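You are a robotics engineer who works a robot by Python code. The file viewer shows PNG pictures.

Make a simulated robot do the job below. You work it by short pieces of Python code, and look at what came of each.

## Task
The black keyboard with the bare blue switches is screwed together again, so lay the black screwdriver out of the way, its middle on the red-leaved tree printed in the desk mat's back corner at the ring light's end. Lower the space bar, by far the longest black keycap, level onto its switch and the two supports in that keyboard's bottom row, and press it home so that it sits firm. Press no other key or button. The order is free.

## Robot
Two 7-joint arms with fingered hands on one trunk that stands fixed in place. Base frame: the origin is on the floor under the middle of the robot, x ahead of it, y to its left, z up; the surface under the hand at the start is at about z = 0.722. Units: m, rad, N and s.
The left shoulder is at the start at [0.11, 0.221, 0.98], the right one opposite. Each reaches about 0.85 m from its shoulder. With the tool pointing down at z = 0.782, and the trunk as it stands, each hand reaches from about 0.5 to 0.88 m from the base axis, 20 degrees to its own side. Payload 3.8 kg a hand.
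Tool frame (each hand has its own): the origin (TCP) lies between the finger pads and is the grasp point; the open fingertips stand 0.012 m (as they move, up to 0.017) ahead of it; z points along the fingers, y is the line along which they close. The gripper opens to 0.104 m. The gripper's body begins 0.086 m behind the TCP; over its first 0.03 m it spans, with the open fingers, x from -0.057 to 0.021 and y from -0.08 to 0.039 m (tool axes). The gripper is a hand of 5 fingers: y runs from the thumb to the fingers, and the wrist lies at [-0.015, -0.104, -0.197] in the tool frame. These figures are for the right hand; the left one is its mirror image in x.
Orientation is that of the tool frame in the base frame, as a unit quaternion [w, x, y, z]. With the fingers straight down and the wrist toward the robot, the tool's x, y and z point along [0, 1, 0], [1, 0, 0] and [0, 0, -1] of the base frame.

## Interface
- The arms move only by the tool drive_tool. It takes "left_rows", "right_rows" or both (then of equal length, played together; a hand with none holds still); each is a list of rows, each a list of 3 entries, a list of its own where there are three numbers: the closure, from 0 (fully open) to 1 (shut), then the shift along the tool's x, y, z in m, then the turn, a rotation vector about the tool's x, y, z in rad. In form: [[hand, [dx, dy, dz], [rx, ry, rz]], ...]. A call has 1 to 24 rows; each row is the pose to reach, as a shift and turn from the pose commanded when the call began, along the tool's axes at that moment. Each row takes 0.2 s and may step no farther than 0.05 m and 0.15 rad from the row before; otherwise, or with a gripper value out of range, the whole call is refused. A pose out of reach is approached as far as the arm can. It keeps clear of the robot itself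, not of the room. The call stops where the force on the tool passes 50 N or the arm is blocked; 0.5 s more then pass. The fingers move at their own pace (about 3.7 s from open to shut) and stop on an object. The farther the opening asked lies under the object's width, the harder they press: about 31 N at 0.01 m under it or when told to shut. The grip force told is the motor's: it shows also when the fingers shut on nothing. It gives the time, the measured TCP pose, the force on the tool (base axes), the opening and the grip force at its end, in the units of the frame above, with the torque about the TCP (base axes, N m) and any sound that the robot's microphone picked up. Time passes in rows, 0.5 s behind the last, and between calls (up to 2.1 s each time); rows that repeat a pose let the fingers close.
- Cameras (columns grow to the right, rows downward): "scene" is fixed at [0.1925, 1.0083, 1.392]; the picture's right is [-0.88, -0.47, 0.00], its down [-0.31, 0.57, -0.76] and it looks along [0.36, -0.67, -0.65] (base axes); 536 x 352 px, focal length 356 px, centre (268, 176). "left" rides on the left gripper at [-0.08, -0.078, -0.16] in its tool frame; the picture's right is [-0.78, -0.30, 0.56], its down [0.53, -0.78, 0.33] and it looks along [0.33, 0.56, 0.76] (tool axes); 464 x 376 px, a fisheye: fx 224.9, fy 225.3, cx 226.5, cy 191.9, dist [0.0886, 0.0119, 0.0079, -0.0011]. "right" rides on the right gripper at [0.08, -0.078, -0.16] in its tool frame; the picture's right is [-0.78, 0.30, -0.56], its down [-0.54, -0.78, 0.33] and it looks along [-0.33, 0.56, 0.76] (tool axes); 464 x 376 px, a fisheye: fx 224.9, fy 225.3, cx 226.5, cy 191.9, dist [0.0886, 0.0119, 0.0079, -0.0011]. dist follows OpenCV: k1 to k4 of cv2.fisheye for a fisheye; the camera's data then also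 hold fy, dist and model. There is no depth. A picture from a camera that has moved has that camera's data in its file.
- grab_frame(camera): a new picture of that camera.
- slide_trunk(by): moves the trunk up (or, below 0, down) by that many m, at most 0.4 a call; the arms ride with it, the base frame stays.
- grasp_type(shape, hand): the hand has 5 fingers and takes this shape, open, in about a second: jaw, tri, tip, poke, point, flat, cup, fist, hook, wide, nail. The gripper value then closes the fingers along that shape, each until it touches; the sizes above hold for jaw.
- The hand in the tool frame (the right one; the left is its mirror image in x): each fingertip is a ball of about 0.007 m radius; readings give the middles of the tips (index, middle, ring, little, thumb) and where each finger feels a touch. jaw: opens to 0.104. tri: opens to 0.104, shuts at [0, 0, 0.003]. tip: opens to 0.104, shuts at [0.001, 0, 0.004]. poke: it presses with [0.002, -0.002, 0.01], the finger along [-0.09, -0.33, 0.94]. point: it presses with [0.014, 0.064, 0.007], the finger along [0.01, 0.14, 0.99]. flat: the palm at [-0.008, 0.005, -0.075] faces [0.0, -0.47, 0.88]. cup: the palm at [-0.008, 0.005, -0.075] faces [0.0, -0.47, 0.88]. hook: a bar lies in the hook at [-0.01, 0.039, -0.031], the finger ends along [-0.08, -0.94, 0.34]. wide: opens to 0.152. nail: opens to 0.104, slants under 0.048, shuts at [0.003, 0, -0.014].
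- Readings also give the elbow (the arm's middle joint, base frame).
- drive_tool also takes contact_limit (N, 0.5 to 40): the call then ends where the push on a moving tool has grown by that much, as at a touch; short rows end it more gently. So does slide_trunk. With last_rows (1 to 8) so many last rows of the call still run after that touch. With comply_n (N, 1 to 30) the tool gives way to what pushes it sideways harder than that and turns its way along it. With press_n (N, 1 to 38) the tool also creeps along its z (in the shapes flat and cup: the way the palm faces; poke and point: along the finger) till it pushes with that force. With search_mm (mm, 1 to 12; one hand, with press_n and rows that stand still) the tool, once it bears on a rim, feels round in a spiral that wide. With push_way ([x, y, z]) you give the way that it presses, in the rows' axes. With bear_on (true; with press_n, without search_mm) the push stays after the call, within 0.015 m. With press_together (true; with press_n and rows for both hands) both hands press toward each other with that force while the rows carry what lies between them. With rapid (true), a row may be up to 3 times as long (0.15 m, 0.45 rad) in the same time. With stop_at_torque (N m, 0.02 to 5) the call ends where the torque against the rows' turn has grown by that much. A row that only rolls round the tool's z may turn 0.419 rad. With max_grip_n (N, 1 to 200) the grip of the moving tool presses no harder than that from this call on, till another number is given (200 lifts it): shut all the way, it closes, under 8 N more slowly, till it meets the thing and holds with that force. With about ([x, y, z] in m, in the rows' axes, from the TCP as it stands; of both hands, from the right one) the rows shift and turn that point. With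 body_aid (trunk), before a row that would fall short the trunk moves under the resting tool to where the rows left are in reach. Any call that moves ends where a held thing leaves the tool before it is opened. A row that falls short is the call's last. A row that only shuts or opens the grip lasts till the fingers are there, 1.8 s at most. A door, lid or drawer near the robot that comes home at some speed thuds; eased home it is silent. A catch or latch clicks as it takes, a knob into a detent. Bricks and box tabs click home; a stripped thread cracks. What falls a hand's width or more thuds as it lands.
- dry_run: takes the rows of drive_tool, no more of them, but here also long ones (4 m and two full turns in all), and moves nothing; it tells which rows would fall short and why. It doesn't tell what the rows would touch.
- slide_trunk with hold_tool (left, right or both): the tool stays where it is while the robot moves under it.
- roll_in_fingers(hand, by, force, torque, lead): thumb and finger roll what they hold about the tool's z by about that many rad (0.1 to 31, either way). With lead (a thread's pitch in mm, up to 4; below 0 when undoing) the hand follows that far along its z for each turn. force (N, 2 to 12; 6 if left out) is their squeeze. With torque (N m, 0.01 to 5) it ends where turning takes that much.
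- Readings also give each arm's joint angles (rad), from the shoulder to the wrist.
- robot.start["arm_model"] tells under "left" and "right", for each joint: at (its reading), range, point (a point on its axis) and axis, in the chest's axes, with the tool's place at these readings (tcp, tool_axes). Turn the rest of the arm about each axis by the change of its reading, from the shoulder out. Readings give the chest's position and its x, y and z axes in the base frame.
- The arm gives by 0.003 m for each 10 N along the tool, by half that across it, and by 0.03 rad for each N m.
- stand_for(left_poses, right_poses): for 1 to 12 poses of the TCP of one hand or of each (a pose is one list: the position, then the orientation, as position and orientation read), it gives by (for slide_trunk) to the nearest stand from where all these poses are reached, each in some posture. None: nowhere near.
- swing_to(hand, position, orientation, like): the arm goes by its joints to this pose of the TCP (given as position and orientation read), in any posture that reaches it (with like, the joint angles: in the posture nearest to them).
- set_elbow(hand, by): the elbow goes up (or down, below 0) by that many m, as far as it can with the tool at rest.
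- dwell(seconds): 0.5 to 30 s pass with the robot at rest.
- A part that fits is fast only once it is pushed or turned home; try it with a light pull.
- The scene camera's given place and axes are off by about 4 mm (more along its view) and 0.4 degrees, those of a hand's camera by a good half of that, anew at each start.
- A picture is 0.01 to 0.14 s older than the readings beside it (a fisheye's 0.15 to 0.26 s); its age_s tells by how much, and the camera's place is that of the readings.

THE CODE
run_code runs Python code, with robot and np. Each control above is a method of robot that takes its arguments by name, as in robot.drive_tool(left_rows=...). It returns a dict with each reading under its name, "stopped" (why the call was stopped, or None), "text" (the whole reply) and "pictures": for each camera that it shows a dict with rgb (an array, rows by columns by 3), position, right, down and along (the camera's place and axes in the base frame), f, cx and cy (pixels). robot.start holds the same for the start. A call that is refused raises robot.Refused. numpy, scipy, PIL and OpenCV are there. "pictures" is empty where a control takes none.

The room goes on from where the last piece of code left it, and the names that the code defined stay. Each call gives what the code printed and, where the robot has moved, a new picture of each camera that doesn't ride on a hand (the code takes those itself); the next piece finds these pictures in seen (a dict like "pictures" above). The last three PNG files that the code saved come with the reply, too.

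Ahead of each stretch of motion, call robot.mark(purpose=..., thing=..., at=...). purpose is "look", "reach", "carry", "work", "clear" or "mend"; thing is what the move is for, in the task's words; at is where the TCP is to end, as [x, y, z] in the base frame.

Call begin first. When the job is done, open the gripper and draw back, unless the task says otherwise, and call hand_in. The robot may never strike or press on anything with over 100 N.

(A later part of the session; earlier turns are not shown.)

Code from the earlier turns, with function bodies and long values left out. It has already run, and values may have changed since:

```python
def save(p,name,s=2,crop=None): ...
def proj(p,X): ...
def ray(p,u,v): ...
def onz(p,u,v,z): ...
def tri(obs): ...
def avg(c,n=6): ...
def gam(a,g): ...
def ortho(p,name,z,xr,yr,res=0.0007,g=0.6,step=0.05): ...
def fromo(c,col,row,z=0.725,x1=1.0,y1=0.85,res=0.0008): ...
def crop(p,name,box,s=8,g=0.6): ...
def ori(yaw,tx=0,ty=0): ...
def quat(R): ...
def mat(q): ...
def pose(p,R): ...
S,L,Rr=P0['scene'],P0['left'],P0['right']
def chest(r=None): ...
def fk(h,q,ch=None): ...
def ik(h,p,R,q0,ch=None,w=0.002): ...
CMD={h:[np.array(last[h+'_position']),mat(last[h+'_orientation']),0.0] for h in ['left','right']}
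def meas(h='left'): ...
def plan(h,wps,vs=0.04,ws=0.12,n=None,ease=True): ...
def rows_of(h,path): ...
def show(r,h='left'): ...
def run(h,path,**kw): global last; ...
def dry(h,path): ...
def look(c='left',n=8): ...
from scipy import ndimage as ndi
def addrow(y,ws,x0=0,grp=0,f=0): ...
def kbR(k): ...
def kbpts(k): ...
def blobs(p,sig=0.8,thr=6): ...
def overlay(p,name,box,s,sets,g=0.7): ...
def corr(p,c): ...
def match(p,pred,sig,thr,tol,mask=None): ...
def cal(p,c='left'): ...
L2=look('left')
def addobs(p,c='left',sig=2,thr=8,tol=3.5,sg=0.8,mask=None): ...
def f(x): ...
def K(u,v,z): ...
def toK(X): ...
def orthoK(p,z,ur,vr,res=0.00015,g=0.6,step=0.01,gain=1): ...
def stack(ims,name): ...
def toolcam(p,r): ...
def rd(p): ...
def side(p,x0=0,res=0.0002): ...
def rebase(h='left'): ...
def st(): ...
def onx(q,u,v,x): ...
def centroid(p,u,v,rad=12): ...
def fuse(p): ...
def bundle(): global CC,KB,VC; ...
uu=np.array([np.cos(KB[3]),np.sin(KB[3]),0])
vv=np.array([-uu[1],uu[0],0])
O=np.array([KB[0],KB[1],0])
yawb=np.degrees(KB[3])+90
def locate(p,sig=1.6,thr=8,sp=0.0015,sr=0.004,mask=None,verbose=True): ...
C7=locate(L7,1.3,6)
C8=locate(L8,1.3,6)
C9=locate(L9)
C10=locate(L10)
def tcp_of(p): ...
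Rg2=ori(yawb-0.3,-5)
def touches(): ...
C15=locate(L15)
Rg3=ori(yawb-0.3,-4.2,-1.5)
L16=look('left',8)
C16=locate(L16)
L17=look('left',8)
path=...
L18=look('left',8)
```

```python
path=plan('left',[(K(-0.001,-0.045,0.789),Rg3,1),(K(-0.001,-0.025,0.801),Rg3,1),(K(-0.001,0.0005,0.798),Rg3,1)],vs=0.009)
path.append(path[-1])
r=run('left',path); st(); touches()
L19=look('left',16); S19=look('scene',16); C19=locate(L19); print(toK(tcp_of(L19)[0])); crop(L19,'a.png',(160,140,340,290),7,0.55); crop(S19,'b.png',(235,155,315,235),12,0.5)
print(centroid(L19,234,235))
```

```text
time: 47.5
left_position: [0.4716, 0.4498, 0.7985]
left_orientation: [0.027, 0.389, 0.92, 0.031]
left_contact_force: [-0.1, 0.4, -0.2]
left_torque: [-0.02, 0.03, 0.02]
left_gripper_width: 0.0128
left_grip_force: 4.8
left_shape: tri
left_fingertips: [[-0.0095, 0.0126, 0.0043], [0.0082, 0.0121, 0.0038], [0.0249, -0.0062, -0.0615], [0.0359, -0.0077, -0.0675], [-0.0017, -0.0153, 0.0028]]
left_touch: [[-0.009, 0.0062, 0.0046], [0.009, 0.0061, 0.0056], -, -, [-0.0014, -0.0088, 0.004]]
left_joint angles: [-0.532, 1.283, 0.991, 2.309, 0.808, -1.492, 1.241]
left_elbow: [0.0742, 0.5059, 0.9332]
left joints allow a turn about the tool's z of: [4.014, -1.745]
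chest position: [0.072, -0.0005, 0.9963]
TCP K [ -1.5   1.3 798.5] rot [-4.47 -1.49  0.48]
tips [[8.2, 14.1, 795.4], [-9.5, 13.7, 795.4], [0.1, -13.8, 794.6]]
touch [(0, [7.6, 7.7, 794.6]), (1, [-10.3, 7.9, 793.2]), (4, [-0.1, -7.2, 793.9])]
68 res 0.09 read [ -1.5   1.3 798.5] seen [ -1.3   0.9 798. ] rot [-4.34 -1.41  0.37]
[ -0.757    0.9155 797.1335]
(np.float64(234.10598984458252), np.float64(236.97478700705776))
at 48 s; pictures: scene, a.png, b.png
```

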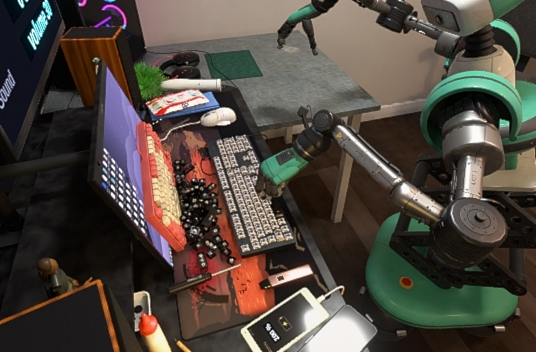

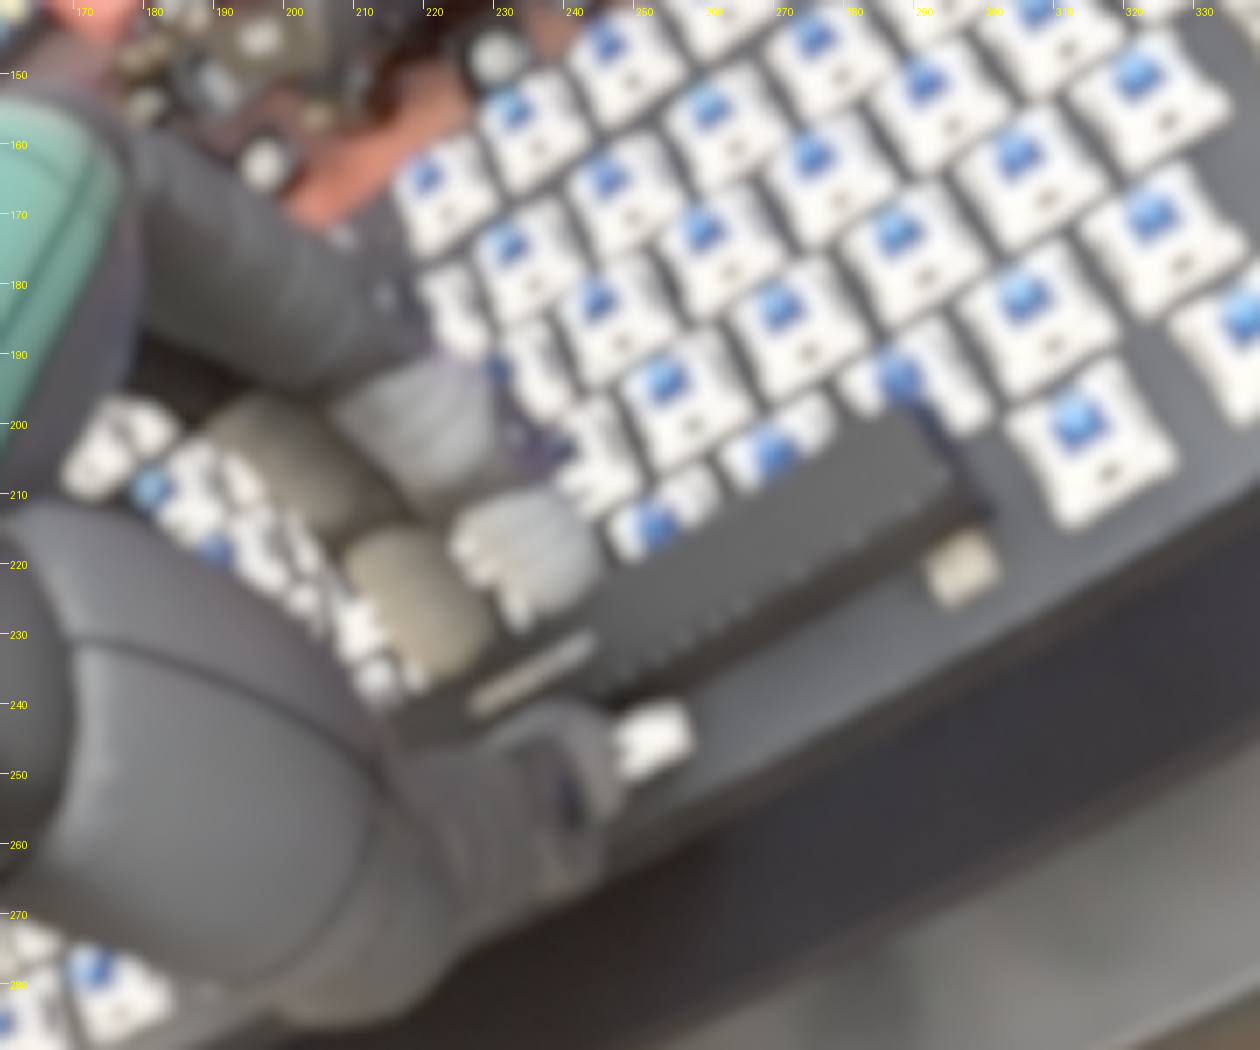

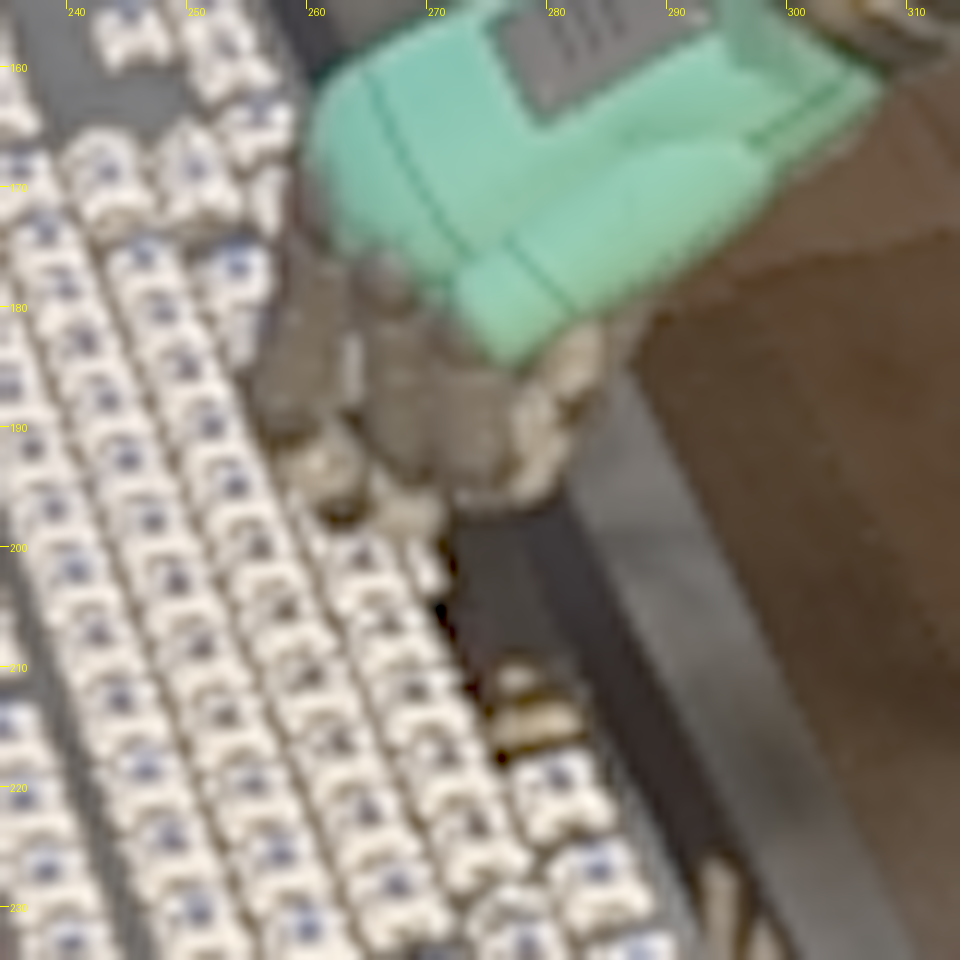

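```python
def samp(p,uv):
    a=np.sqrt(p['rgb'].mean(2)).astype(np.float32)
    return ndi.map_coordinates(a,[uv[...,1],uv[...,0]],order=3,mode='nearest')
def prof(p,z,axis,a,b,lo,hi):
    # mean profile across an edge, in the plane z; axis = direction of the profile
    t=np.arange(lo,hi,0.05)/1000; s=np.linspace(a,b,25)/1000; T,S_=np.meshgrid(t,s,indexing='ij')
    U,V=(T,S_) if axis=='u' else (S_,T)
    return t*1000,samp(p,proj(p,K(U,V,np.full_like(U,z)))).mean(1)
def edge(p,z,axis,a,b,lo,hi,sign):
    t,f=prof(p,z,axis,a,b,lo-1,hi+1); g=ndi.gaussian_filter1d(f,6,order=1)*sign; g[:20]=-9; g[-20:]=-9; return round(float(t[g.argmax()]),2)
ZB,ZT=0.7503,0.7583
for nm,c in (('7',C7),('8',C8),('9',C9),('10',C10)):
    print(nm,'front bottom',[edge(c,ZB,'v',a,a+15,-59,-54,-1) for a in (25,42)],'front top',[edge(c,ZT,'v',a,a+15,-57,-52,1) for a in (25,42)],'back top',[edge(c,ZT,'v',a,a+15,-44,-38,-1) for a in (25,42)],
      'right bottom',edge(c,ZB,'u',-54,-44,60,65,1),'right top',edge(c,ZT,'u',-52,-44,57,62,-1))
c=cal(L); print('L0 left bottom',edge(c,ZB,'u',-53,-44,-59,-53,-1),'left top',edge(c,ZT,'u',-52,-44,-56,-50,1),'front bottom',edge(c,ZB,'v',-40,40,-59,-54,-1))
c=cal(S); print('S left bottom',edge(c,ZB,'u',-53,-44,-59,-52,-1),'back bottom',edge(c,ZB,'v',-40,40,-41,-36,1),'back top',edge(c,ZT,'v',-40,40,-44,-38,-1))
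stack([orthoK(p,z,(-0.075,0.085),(-0.022,0.028),0.00012,g=0.7,gain=1.5) for p,z in ((C19,0.7953),(C19,0.7873),(cal(S19,'scene'),0.7873))],'a.png')
```

```text
7 front bottom [-56.2, -56.15] front top [-55.25, -55.05] back top [-40.45, -40.35] right bottom 62.0 right top 60.2
8 front bottom [-56.2, -56.2] front top [-55.35, -54.9] back top [-40.45, -40.4] right bottom 62.0 right top 60.25
9 front bottom [-56.3, -56.3] front top [-55.0, -54.6] back top [-40.3, -40.3] right bottom 61.9 right top 60.45
10 front bottom [-57.2, -57.2] front top [-55.8, -55.35] back top [-40.7, -40.4] right bottom 61.95 right top 60.15
L0 left bottom -55.7 left top -52.95 front bottom -57.35
S left bottom -54.7 back bottom -39.7 back top -40.4
at 48 s; pictures: a.png
```

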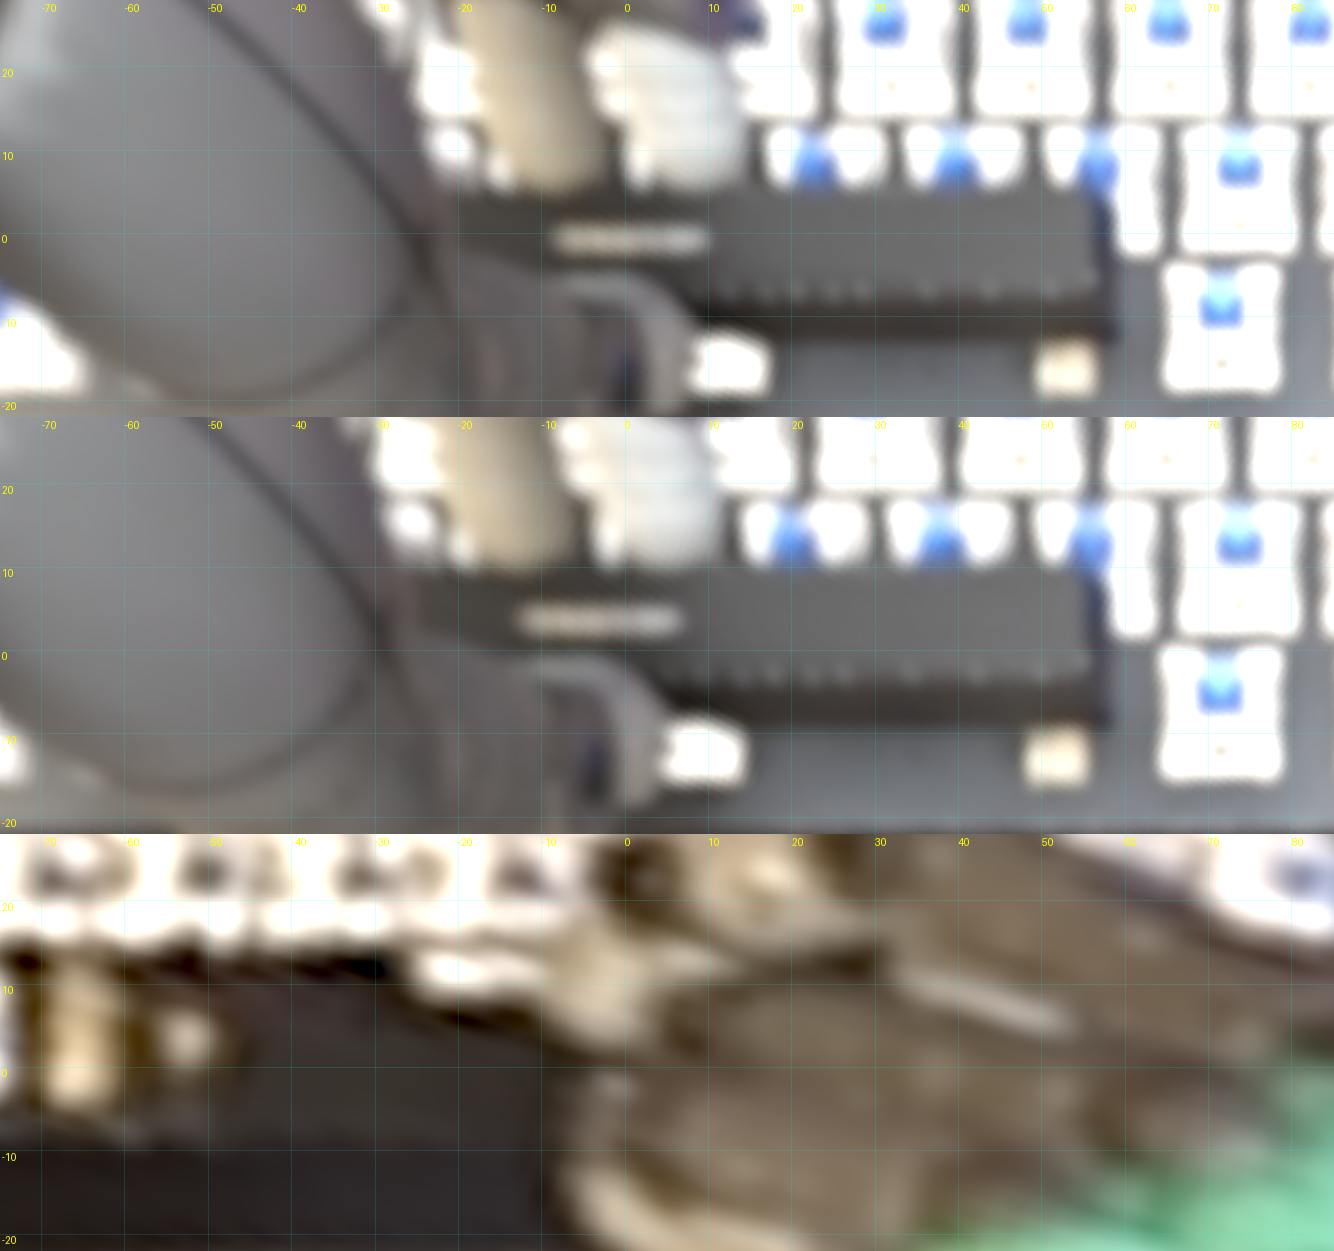

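```python
def barinfo(c,zb):
    zt=zb+0.008
    im=orthoK(c,zt,(-0.014,0.014),(-0.004,0.004),0.0001,g=1,step=1)
    t,f=prof(c,zt,'v',-5,7,-4,4); lv=t[f.argmax()]
    e1=edge(c,zt,'u',lv-.5,lv+.5,-13,-6,1); e2=edge(c,zt,'u',lv-.5,lv+.5,6,14,-1)
    print('label u %.2f (%.1f..%.1f) v %.2f'%((e1+e2)/2,e1,e2,lv),'front bottom',[edge(c,zb,'v',a,a+10,-12,-6.5,-1) for a in (20,34)],'front top',[edge(c,zt,'v',a,a+15,-10,-5,1) for a in (22,39)],'right bottom',edge(c,zb,'u',-7,0,56.5,61,1),'right top',edge(c,zt,'u',-5,2,53.5,59,-1))
barinfo(C19,0.7873)
robot.mark(purpose='carry',thing='space bar',at=K(-0.001,0.001,0.7895).tolist())
path=[(K(-0.0009,0.001,z),Rg3,1.0) for z in (0.7965,0.7945,0.7928,0.7915,0.7905,0.7897,0.7895,0.7895)]
r=run('left',path,contact_limit=1.5); st(); touches()
L20=look('left',16); S20=look('scene',16); C20=locate(L20); print(toK(tcp_of(L20)[0])); crop(L20,'a.png',(160,140,340,290),7,0.55)
zb=C20['tcp'][2]-0.0107; barinfo(C20,zb)
stack([orthoK(p,z,(-0.075,0.085),(-0.022,0.028),0.00012,g=0.7,gain=1.5) for p,z in ((C20,zb+.008),(C20,zb),(cal(S20,'scene'),zb))],'b.png')
```

```text
label u 0.70 (-8.4..9.8) v -0.70 front bottom [-9.45, -9.45] front top [-7.95, -7.7] right bottom 58.2 right top 56.2
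time: 49.3
left_position: [0.4719, 0.4497, 0.7878]
left_orientation: [0.027, 0.389, 0.92, 0.031]
left_contact_force: [-0.7, 0.0, 0.6]
left_torque: [-0.01, -0.03, 0.02]
left_gripper_width: 0.0119
left_grip_force: 4.2
left_shape: tri
left_fingertips: [[-0.0095, 0.0126, 0.0043], [0.0082, 0.0121, 0.0038], [0.0249, -0.0062, -0.0615], [0.0359, -0.0077, -0.0675], [-0.0006, -0.0139, 0.0028]]
left_touch: [[-0.0084, 0.0059, 0.0041], [0.0091, 0.0056, 0.004], -, -, [0.0005, -0.0078, 0.0048]]
left_joint angles: [-0.541, 1.276, 0.97, 2.309, 0.785, -1.473, 1.253]
left_elbow: [0.0706, 0.5071, 0.9315]
left joints allow a turn about the tool's z of: [4.014, -1.745]
chest position: [0.072, -0.0005, 0.9962]
TCP K [ -1.2   1.4 787.8] rot [-4.47 -1.49  0.48]
tips [[8.5, 14.2, 784.7], [-9.2, 13.9, 784.7], [-0.7, -12.2, 783.9]]
touch [(0, [7.3, 7.5, 784.4]), (1, [-10.2, 7.4, 784.0]), (4, [-1.7, -6.0, 782.4])]
68 res 0.14 read [ -1.2   1.4 787.8] seen [ -1.6   0.3 788.6] rot [-4.39 -1.45  0.36]
[ -0.443    0.7635 789.1433]
label u 0.22 (-9.2..9.7) v -0.90 front bottom [-10.1, -10.2] front top [-8.4, -8.35] right bottom 58.05 right top 56.05
at 49 s; pictures: scene, a.png, b.png
```

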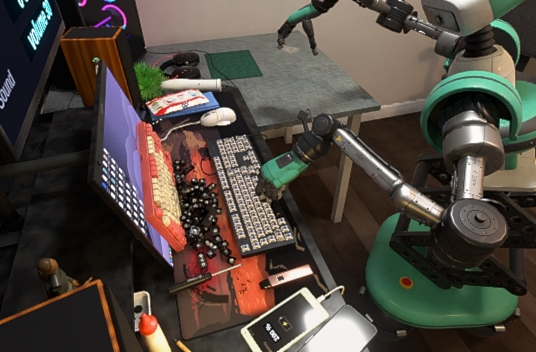

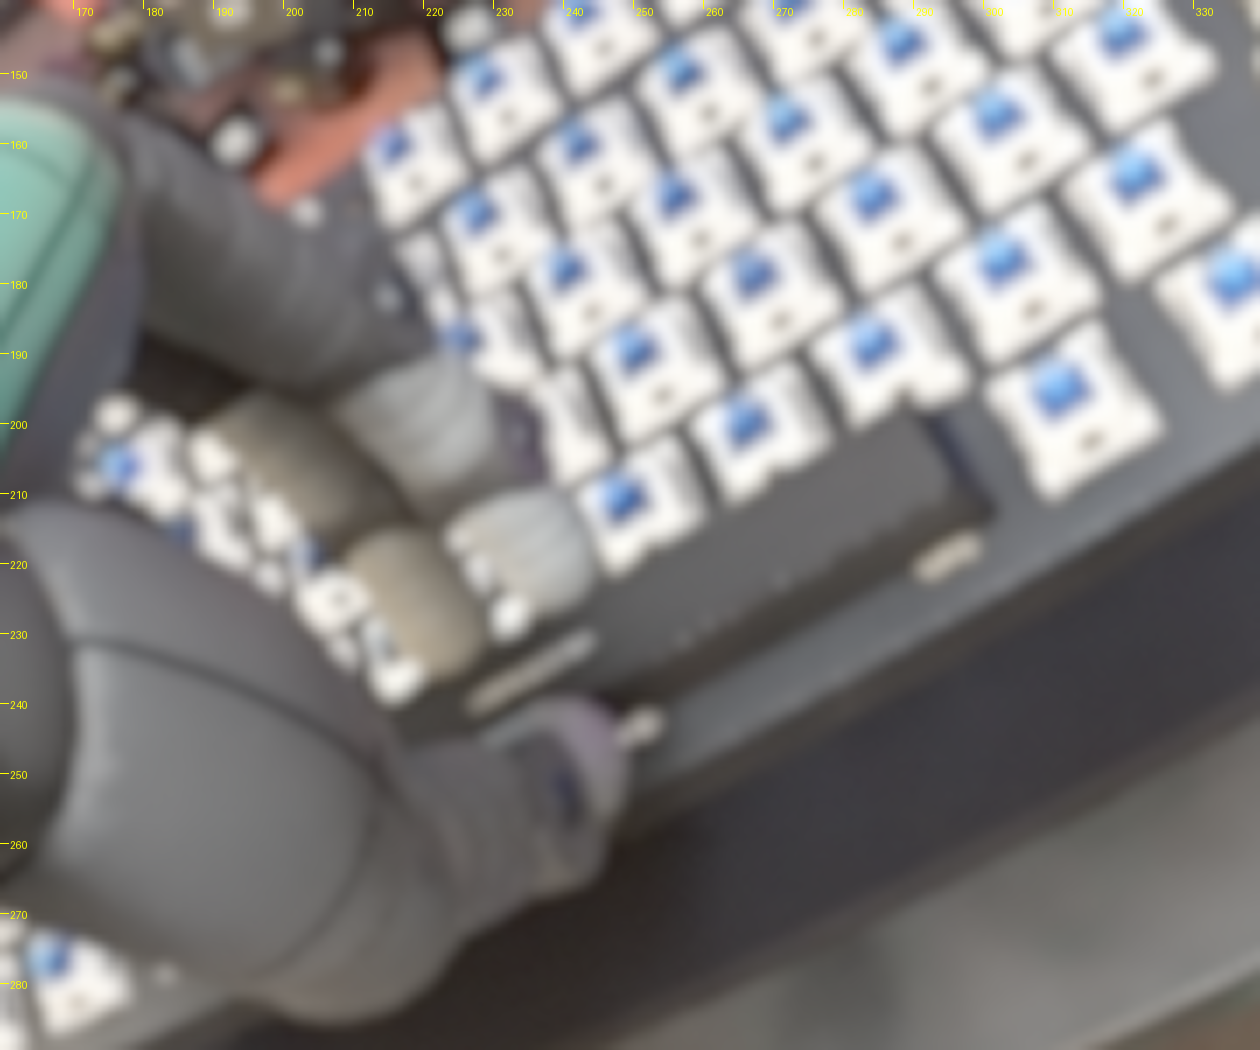

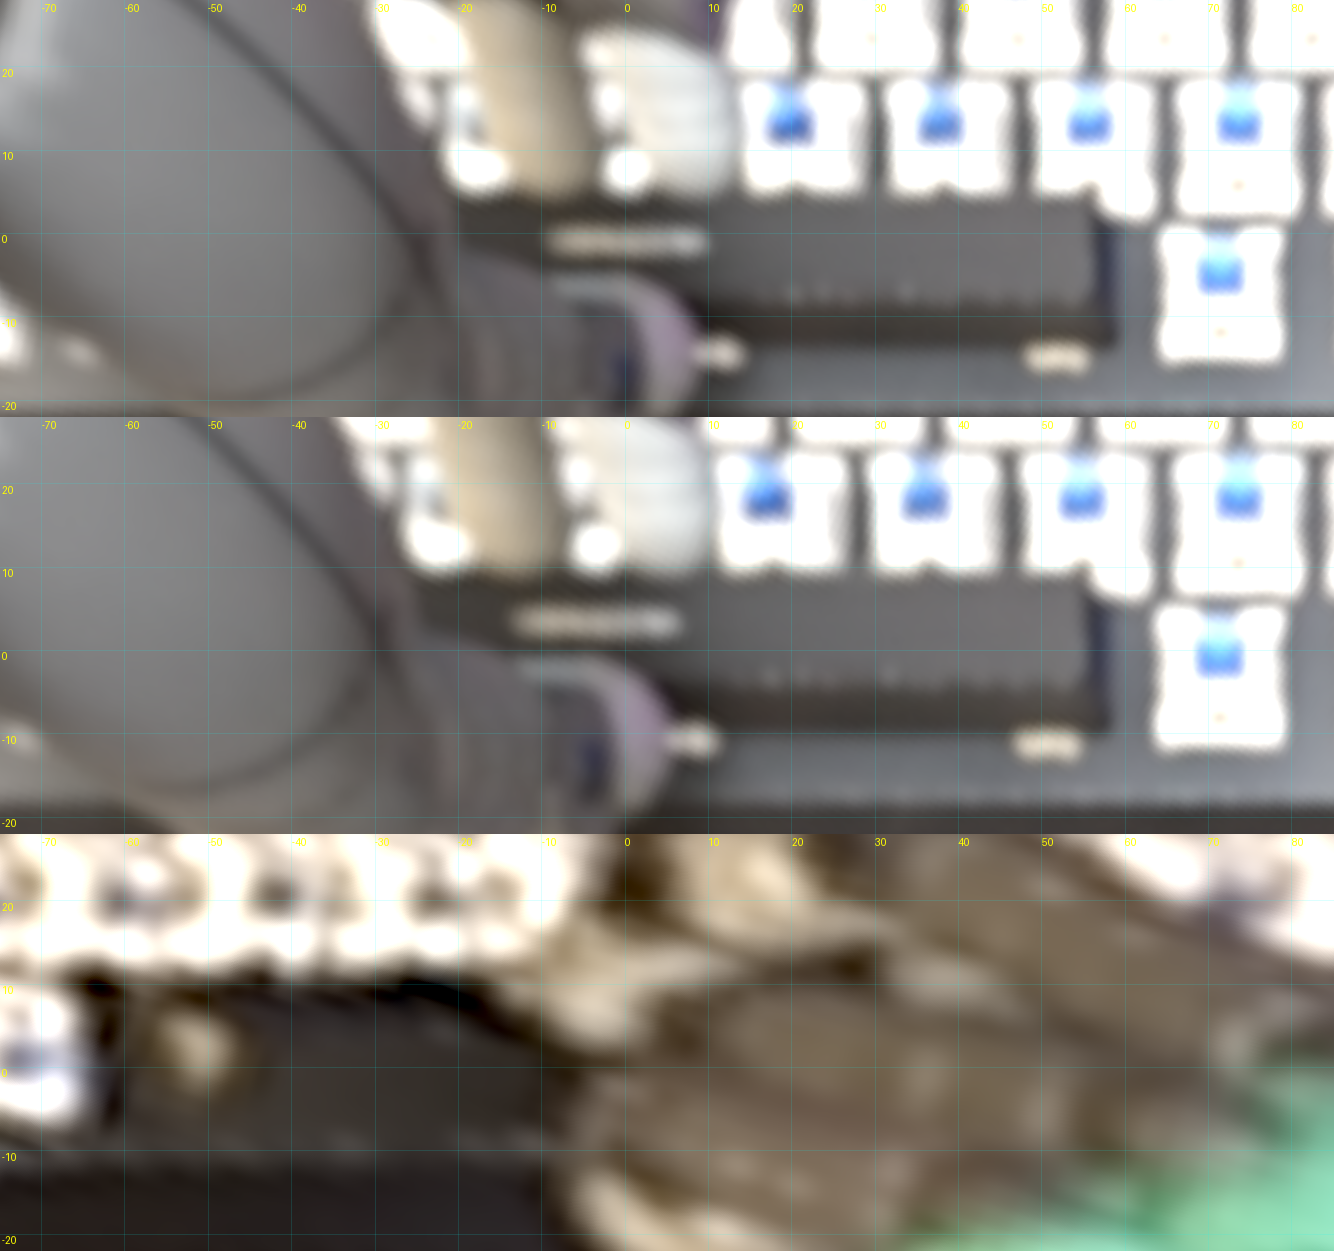

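```python
X=kbpts(KB)
def hgt(c,i,px):
    zs=np.arange(0.768,0.786,0.00005); P_=np.repeat(X[i][None],len(zs),0); P_[:,2]=zs
    d=np.linalg.norm(proj(c,P_)-px,axis=1); return round(zs[d.argmin()]*1000,2),round(d.min(),2)
c=cal(L2); pr=proj(c,X)
for base,top in [((357.7,317),(352.3,320.5)),((394.3,358),(389.8,362.3)),((354.5,361),(349.7,365))]:
    i=np.linalg.norm(pr-base,axis=1).argmin(); print(hgt(c,i,base),hgt(c,i,top))
O_=O.copy()
for c in (C7,C8,C9,C10):
    O=O_+0.0035*uu-0.0477*vv; barinfo(c,0.7503)
O=O_
for z in (0.777,0.778,0.779): barinfo(C20,z)
stack([orthoK(p,z,(-0.06,0.085),(-0.015,0.028),0.00011,g=1.6,gain=1) for p,z in ((C9,0.7805),(C8,0.7805),(C20,0.7805))],'b.png')
```

```text
(np.float64(775.6), np.float64(0.6)) (np.float64(780.0), np.float64(0.76))
(np.float64(775.8), np.float64(0.19)) (np.float64(779.65), np.float64(0.8))
(np.float64(775.8), np.float64(0.81)) (np.float64(779.7), np.float64(0.84))
label u 0.35 (-8.6..9.2) v -0.25 front bottom [-8.5, -8.55] front top [-7.55, -7.35] right bottom 58.55 right top 56.7
label u 0.42 (-9.3..10.2) v -0.25 front bottom [-8.55, -8.5] front top [-7.65, -7.2] right bottom 58.6 right top 56.75
label u -0.08 (-9.6..9.4) v -0.05 front bottom [-8.65, -8.6] front top [-7.3, -6.9] right bottom 58.45 right top 56.85
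label u -0.25 (-9.8..9.3) v -0.80 front bottom [-9.5, -9.5] front top [-8.1, -7.6] right bottom 58.55 right top 56.75
label u -0.17 (-9.7..9.3) v -0.45 front bottom [-9.7, -9.8] front top [-7.95, -7.9] right bottom 58.0 right top 56.05
label u 0.28 (-9.2..9.8) v -0.95 front bottom [-10.15, -10.25] front top [-8.45, -8.4] right bottom 58.05 right top 56.1
label u 0.75 (-8.7..10.2) v -1.50 front bottom [-10.65, -10.7] front top [-8.95, -8.9] right bottom 58.1 right top 56.1
at 49 s; pictures: b.png
```

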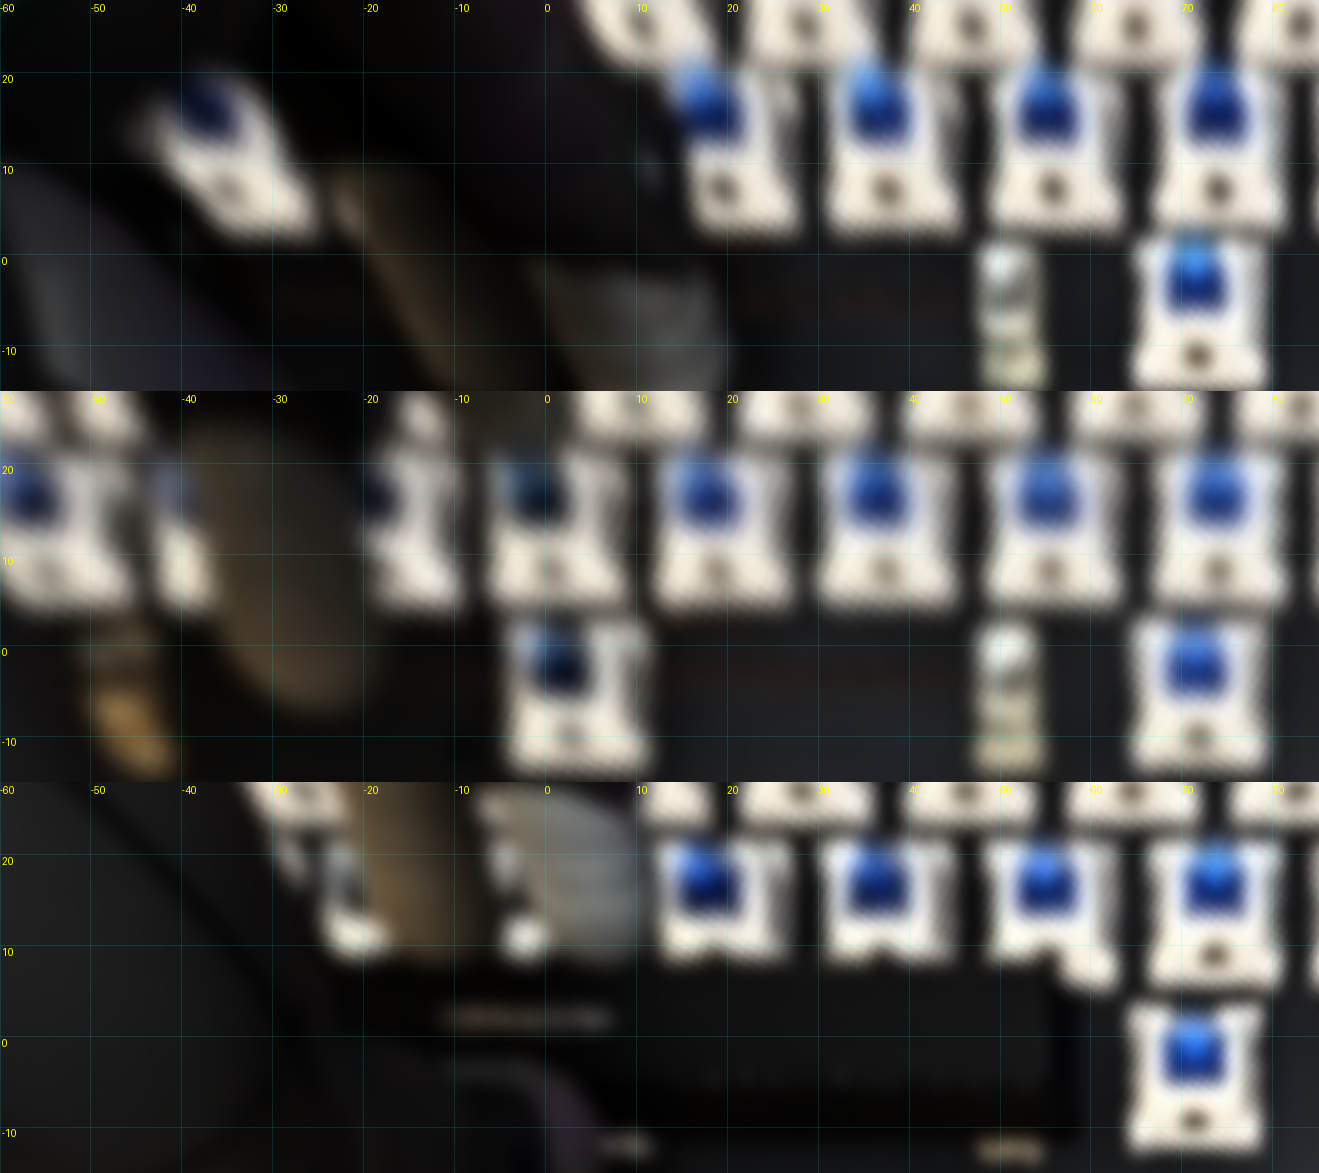

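```python
Rg4=ori(yawb,-4.2,-1.5)
path=[(K(-0.0004,0.0017,z),Rg4,1.0) for z in (0.7895,0.7891,0.7887,0.7884,0.7884,0.7884,0.7884)]
r=run('left',path,contact_limit=1.5); st(); touches()
L21=look('left',16); S21=look('scene',16); C21=locate(L21); print(toK(tcp_of(L21)[0])); crop(L21,'a.png',(160,140,340,290),7,0.55)
zb=C21['tcp'][2]-0.0110; barinfo(C21,zb)
stack([orthoK(p,z,(-0.075,0.085),(-0.022,0.028),0.00012,g=0.7,gain=1.5) for p,z in ((C21,zb+.008),(C21,zb),(cal(S21,'scene'),zb))],'b.png')
```

```text
time: 50.9
left_position: [0.4724, 0.4504, 0.7878]
left_orientation: [0.028, 0.385, 0.922, 0.029]
left_contact_force: [0.4, -1.0, 1.0]
left_mean force: [-0.69, -0.63, 1.2]
left_torque: [-0.04, 0.03, 0.02]
left_gripper_width: 0.0119
left_grip_force: 3.8
left_shape: tri
left_fingertips: [[-0.0095, 0.0126, 0.0043], [0.0082, 0.0121, 0.0038], [0.0249, -0.0062, -0.0615], [0.0359, -0.0077, -0.0675], [-0.0006, -0.0139, 0.0028]]
left_touch: [[-0.0094, 0.006, 0.0042], [0.0083, 0.0082, 0.005], -, -, [-0.0001, -0.0073, 0.0048]]
left_joint angles: [-0.539, 1.279, 0.967, 2.304, 0.787, -1.47, 1.26]
left_elbow: [0.076, 0.5086, 0.929]
left joints allow a turn about the tool's z of: [4.014, -1.745]
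chest position: [0.072, -0.0006, 0.9963]
TCP K [ -1.4   2.3 787.8] rot [-4.3  -1.68 -0.03]
tips [[8.2, 15.2, 784.7], [-9.5, 14.6, 784.7], [-0.7, -11.4, 784.0]]
touch [(0, [8.1, 8.6, 784.3]), (1, [-9.5, 10.8, 783.2]), (4, [-1.1, -4.6, 782.5])]
66 res 0.14 read [ -1.4   2.3 787.8] seen [ -1.2   1.5 788. ] rot [-4.25 -1.77 -0.03]
[ -0.2186   1.5541 788.3733]
label u 0.45 (-9.1..9.9) v 0.35 front bottom [-8.65, -8.65] front top [-7.0, -6.75] right bottom 57.9 right top 56.15
at 51 s; pictures: scene, a.png, b.png
```

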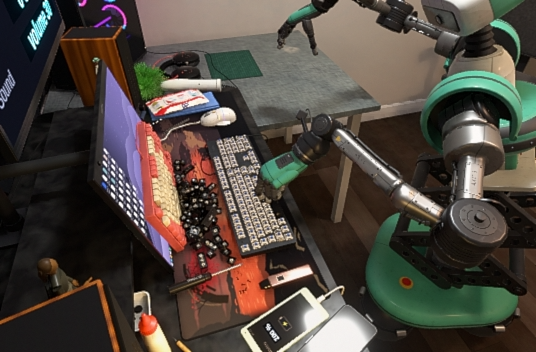

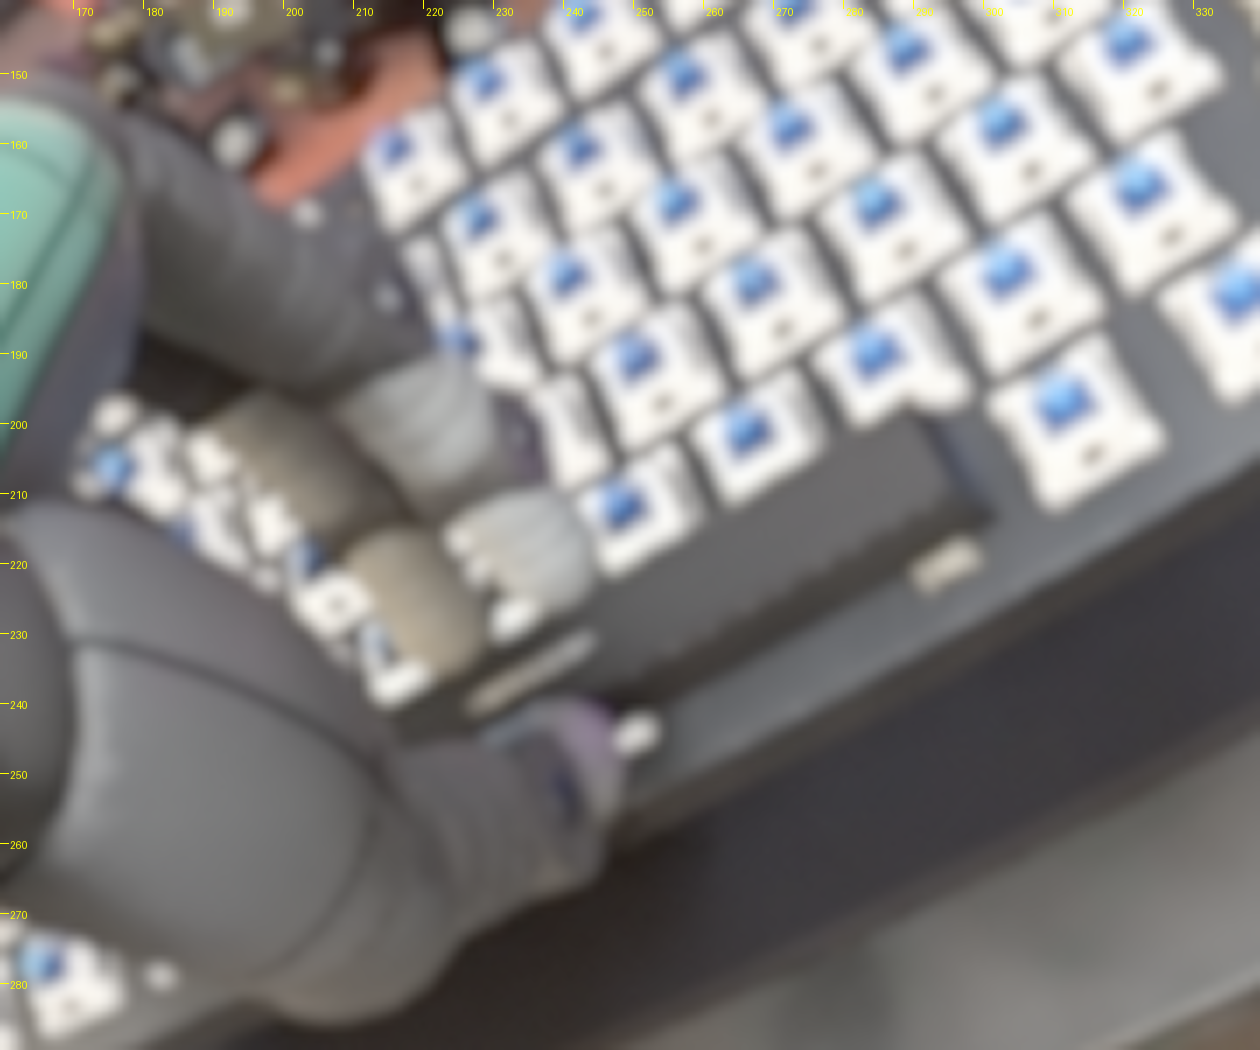

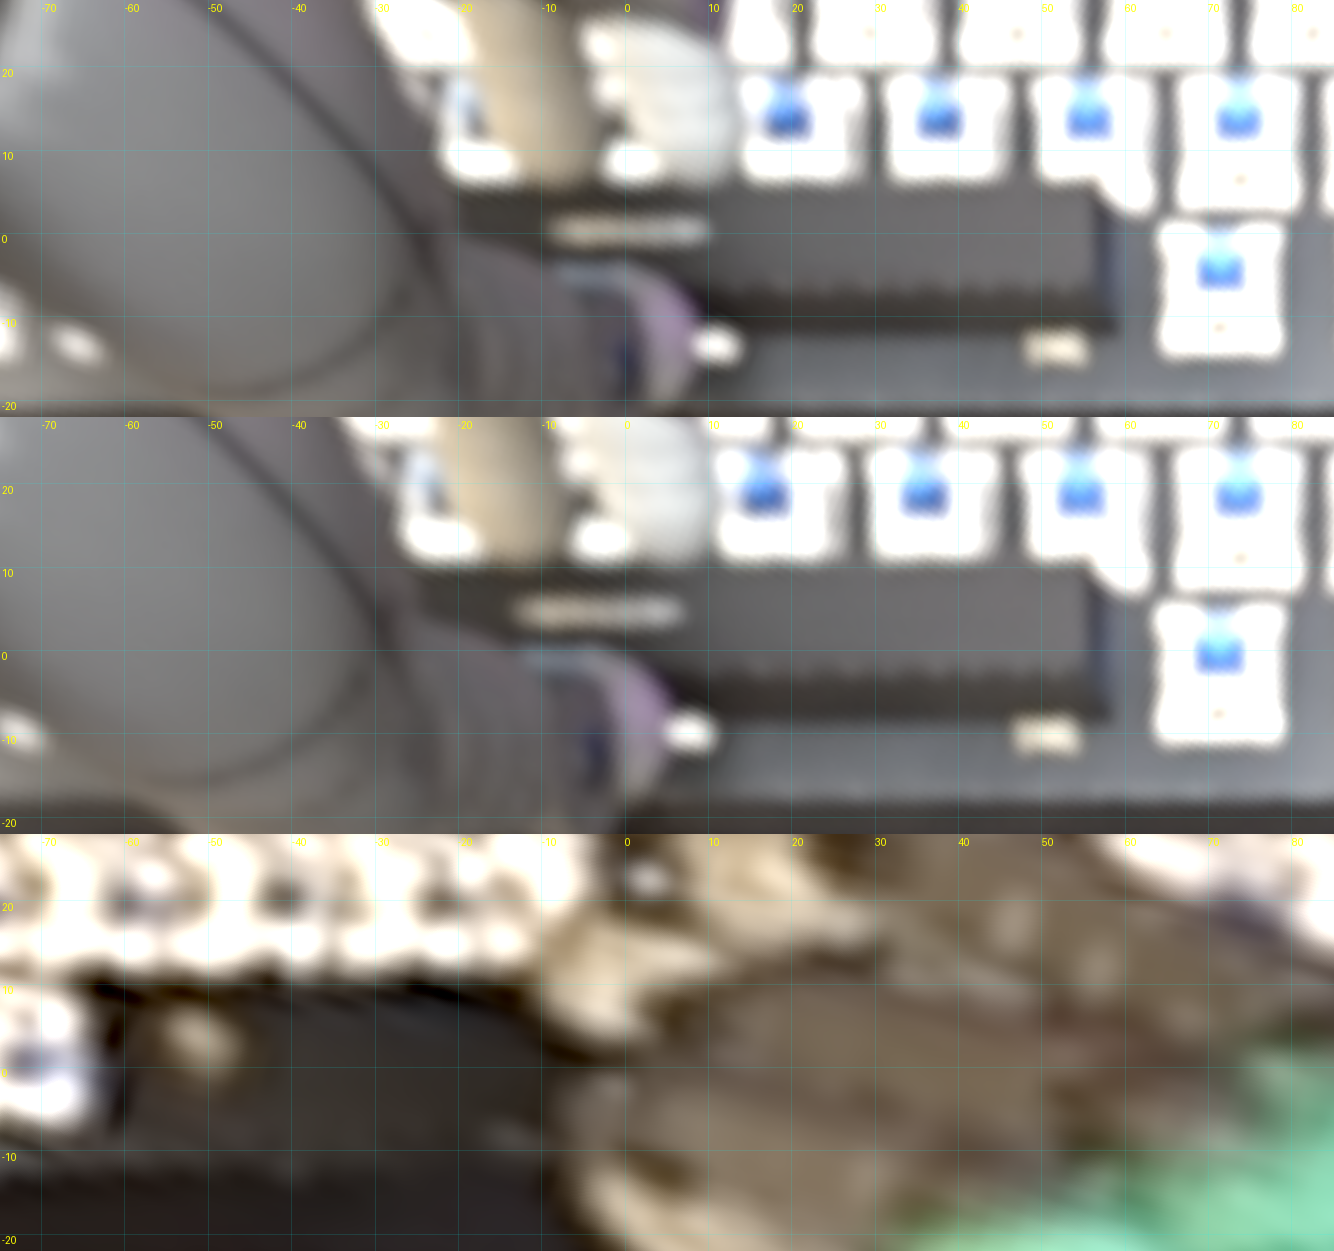

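```python
robot.mark(purpose='clear',thing='space bar',at=K(0,0,0.812).tolist())
u0=-0.0002
path=[(K(u0,0.0013,0.7896),Rg4,1.0),(K(u0,0.0013,0.7897),Rg4,0.85),(K(u0,0.0012,0.7899),Rg4,0.85),(K(u0,0.0011,0.7903),Rg4,0.85)]
r=run('left',path); st(); touches()
L22=look('left',12); C22=locate(L22); barinfo(C22,0.778); crop(L22,'a.png',(160,140,340,290),7,0.55)
```

```text
time: 51.8
left_position: [0.4726, 0.4495, 0.7901]
left_orientation: [0.028, 0.385, 0.922, 0.029]
left_contact_force: [0.5, -1.1, -0.5]
left_torque: [0.03, 0.01, -0.02]
left_gripper_width: 0.014
left_grip_force: 0.1
left_shape: tri
left_fingertips: [[-0.0085, 0.0124, 0.0039], [0.0089, 0.0131, 0.0041], [0.0249, -0.0062, -0.0615], [0.0359, -0.0077, -0.0675], [0.0001, -0.0162, 0.003]]
left_joint angles: [-0.536, 1.281, 0.969, 2.306, 0.792, -1.477, 1.262]
left_elbow: [0.076, 0.5086, 0.929]
left joints allow a turn about the tool's z of: [4.014, -1.745]
chest position: [0.072, -0.0005, 0.9962]
TCP K [ -0.6   1.8 790.1] rot [-4.3  -1.68 -0.03]
tips [[8.0, 14.4, 787.4], [-9.4, 15.2, 786.7], [-0.6, -14.1, 785.9]]
touch []
67 res 0.14 read [ -0.6   1.8 790.1] seen [ -0.6   0.7 789.5] rot [-4.2  -1.75 -0.04]
label u 0.55 (-8.9..10.0) v -0.30 front bottom [-9.55, -9.65] front top [-7.8, -7.7] right bottom 58.35 right top 56.75
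at 52 s; pictures: scene, a.png
```

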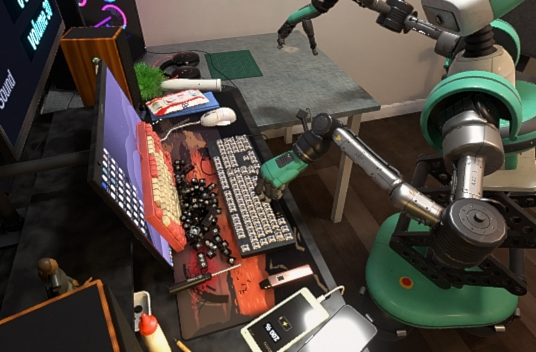

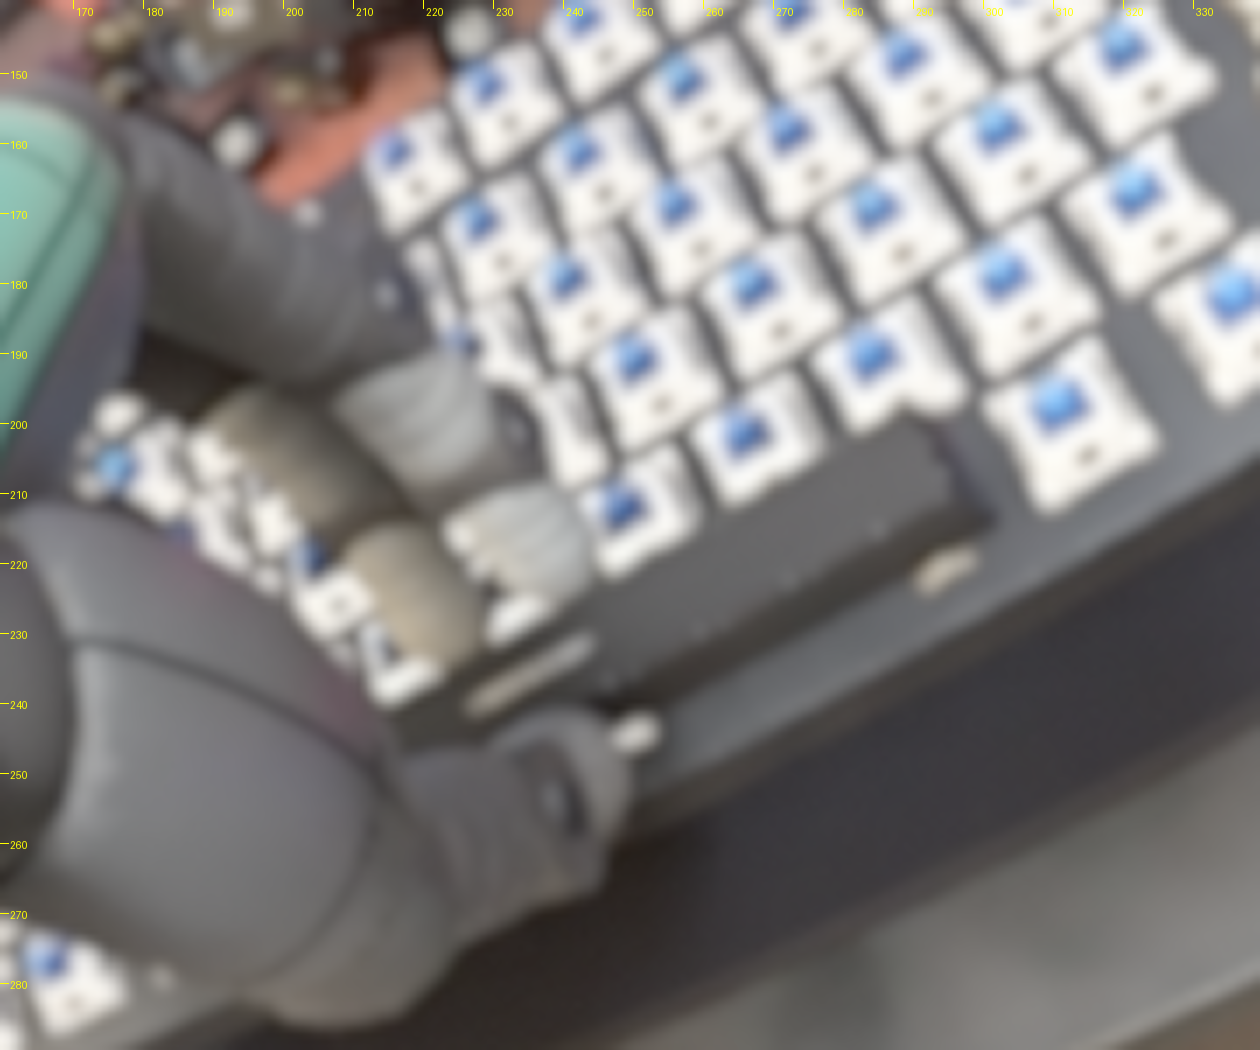

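```python
Rp=ori(yawb,-4.2,0)
path=[(K(u0,0.0012,0.7925),Rg4,0.85),(K(u0,0.0014,0.797),Rg4,0.85),(K(u0,0.0014,0.805),ori(yawb,-4.2,-1),0.85),(K(-0.001,0.0014,0.813),Rp,0.85),(K(-0.002,0.0014,0.816),Rp,0.85)]
r=run('left',path)
robot.mark(purpose='work',thing='space bar',at=K(-0.002,0.0014,0.79).tolist())
last=robot.grasp_type(shape='poke',hand='left'); show(last); CMD['left'][2]=0; st(); touches()
L23=look('left',12); S23=look('scene',12); C23=locate(L23); barinfo(C23,0.7775); crop(L23,'a.png',(160,150,340,300),7,0.55)
zb=0.7775
stack([orthoK(p,z,(-0.075,0.085),(-0.022,0.028),0.00012,g=0.7,gain=1.5) for p,z in ((C23,zb+.008),(C23,zb),(cal(S23,'scene'),zb))],'b.png')
```

```text
time: 53.3
left_position: [0.4701, 0.4507, 0.8161]
left_orientation: [0.015, 0.385, 0.922, 0.034]
left_contact_force: [-0.2, 0.3, 0.4]
left_torque: [0.01, -0.01, 0.01]
left_gripper_width: 0.0159
left_grip_force: 0.1
left_shape: tri
left_fingertips: [[-0.0091, 0.0159, 0.0037], [0.0094, 0.0151, 0.0031], [0.0247, -0.0059, -0.0568], [0.0363, -0.0089, -0.0618], [0.0001, -0.0162, 0.003]]
left_joint angles: [-0.496, 1.304, 1.012, 2.304, 0.845, -1.553, 1.218]
left_elbow: [0.0808, 0.5095, 0.9336]
left joints allow a turn about the tool's z of: [4.014, -1.745]
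chest position: [0.072, -0.0005, 0.9962]
time: 54.9
left_position: [0.47, 0.4506, 0.816]
left_orientation: [0.015, 0.385, 0.922, 0.034]
left_contact_force: [-0.6, 0.4, 0.6]
left_torque: [-0.03, -0.01, 0.0]
left_gripper_width: 0.0001
left_grip_force: 0.0
left_shape: poke
left_fingertips: [[-0.0023, 0.0075, 0.0048], [0.0088, -0.0024, -0.0453], [0.0247, -0.0075, -0.0521], [0.0388, -0.008, -0.0561], [-0.0109, -0.0002, -0.0373]]
left_joint angles: [-0.496, 1.304, 1.012, 2.304, 0.845, -1.553, 1.22]
left_elbow: [0.0808, 0.5095, 0.9336]
chest position: [0.072, -0.0005, 0.9963]
TCP K [ -3.2   0.7 816. ] rot [-4.26 -0.08 -0.03]
tips [[-0.9, 8.5, 811.8], [-12.1, -5.1, 861.0], [7.6, -2.3, 853.2]]
touch []
68 res 0.09 read [ -3.2   0.7 816. ] seen [ -3.5   0.2 814.4] rot [-4.01 -0.12  0.04]
label u -1.55 (-11.8..8.7) v 0.45 front bottom [-8.85, -8.75] front top [-7.15, -7.0] right bottom 57.75 right top 56.0
at 55 s; pictures: scene, a.png, b.png
```

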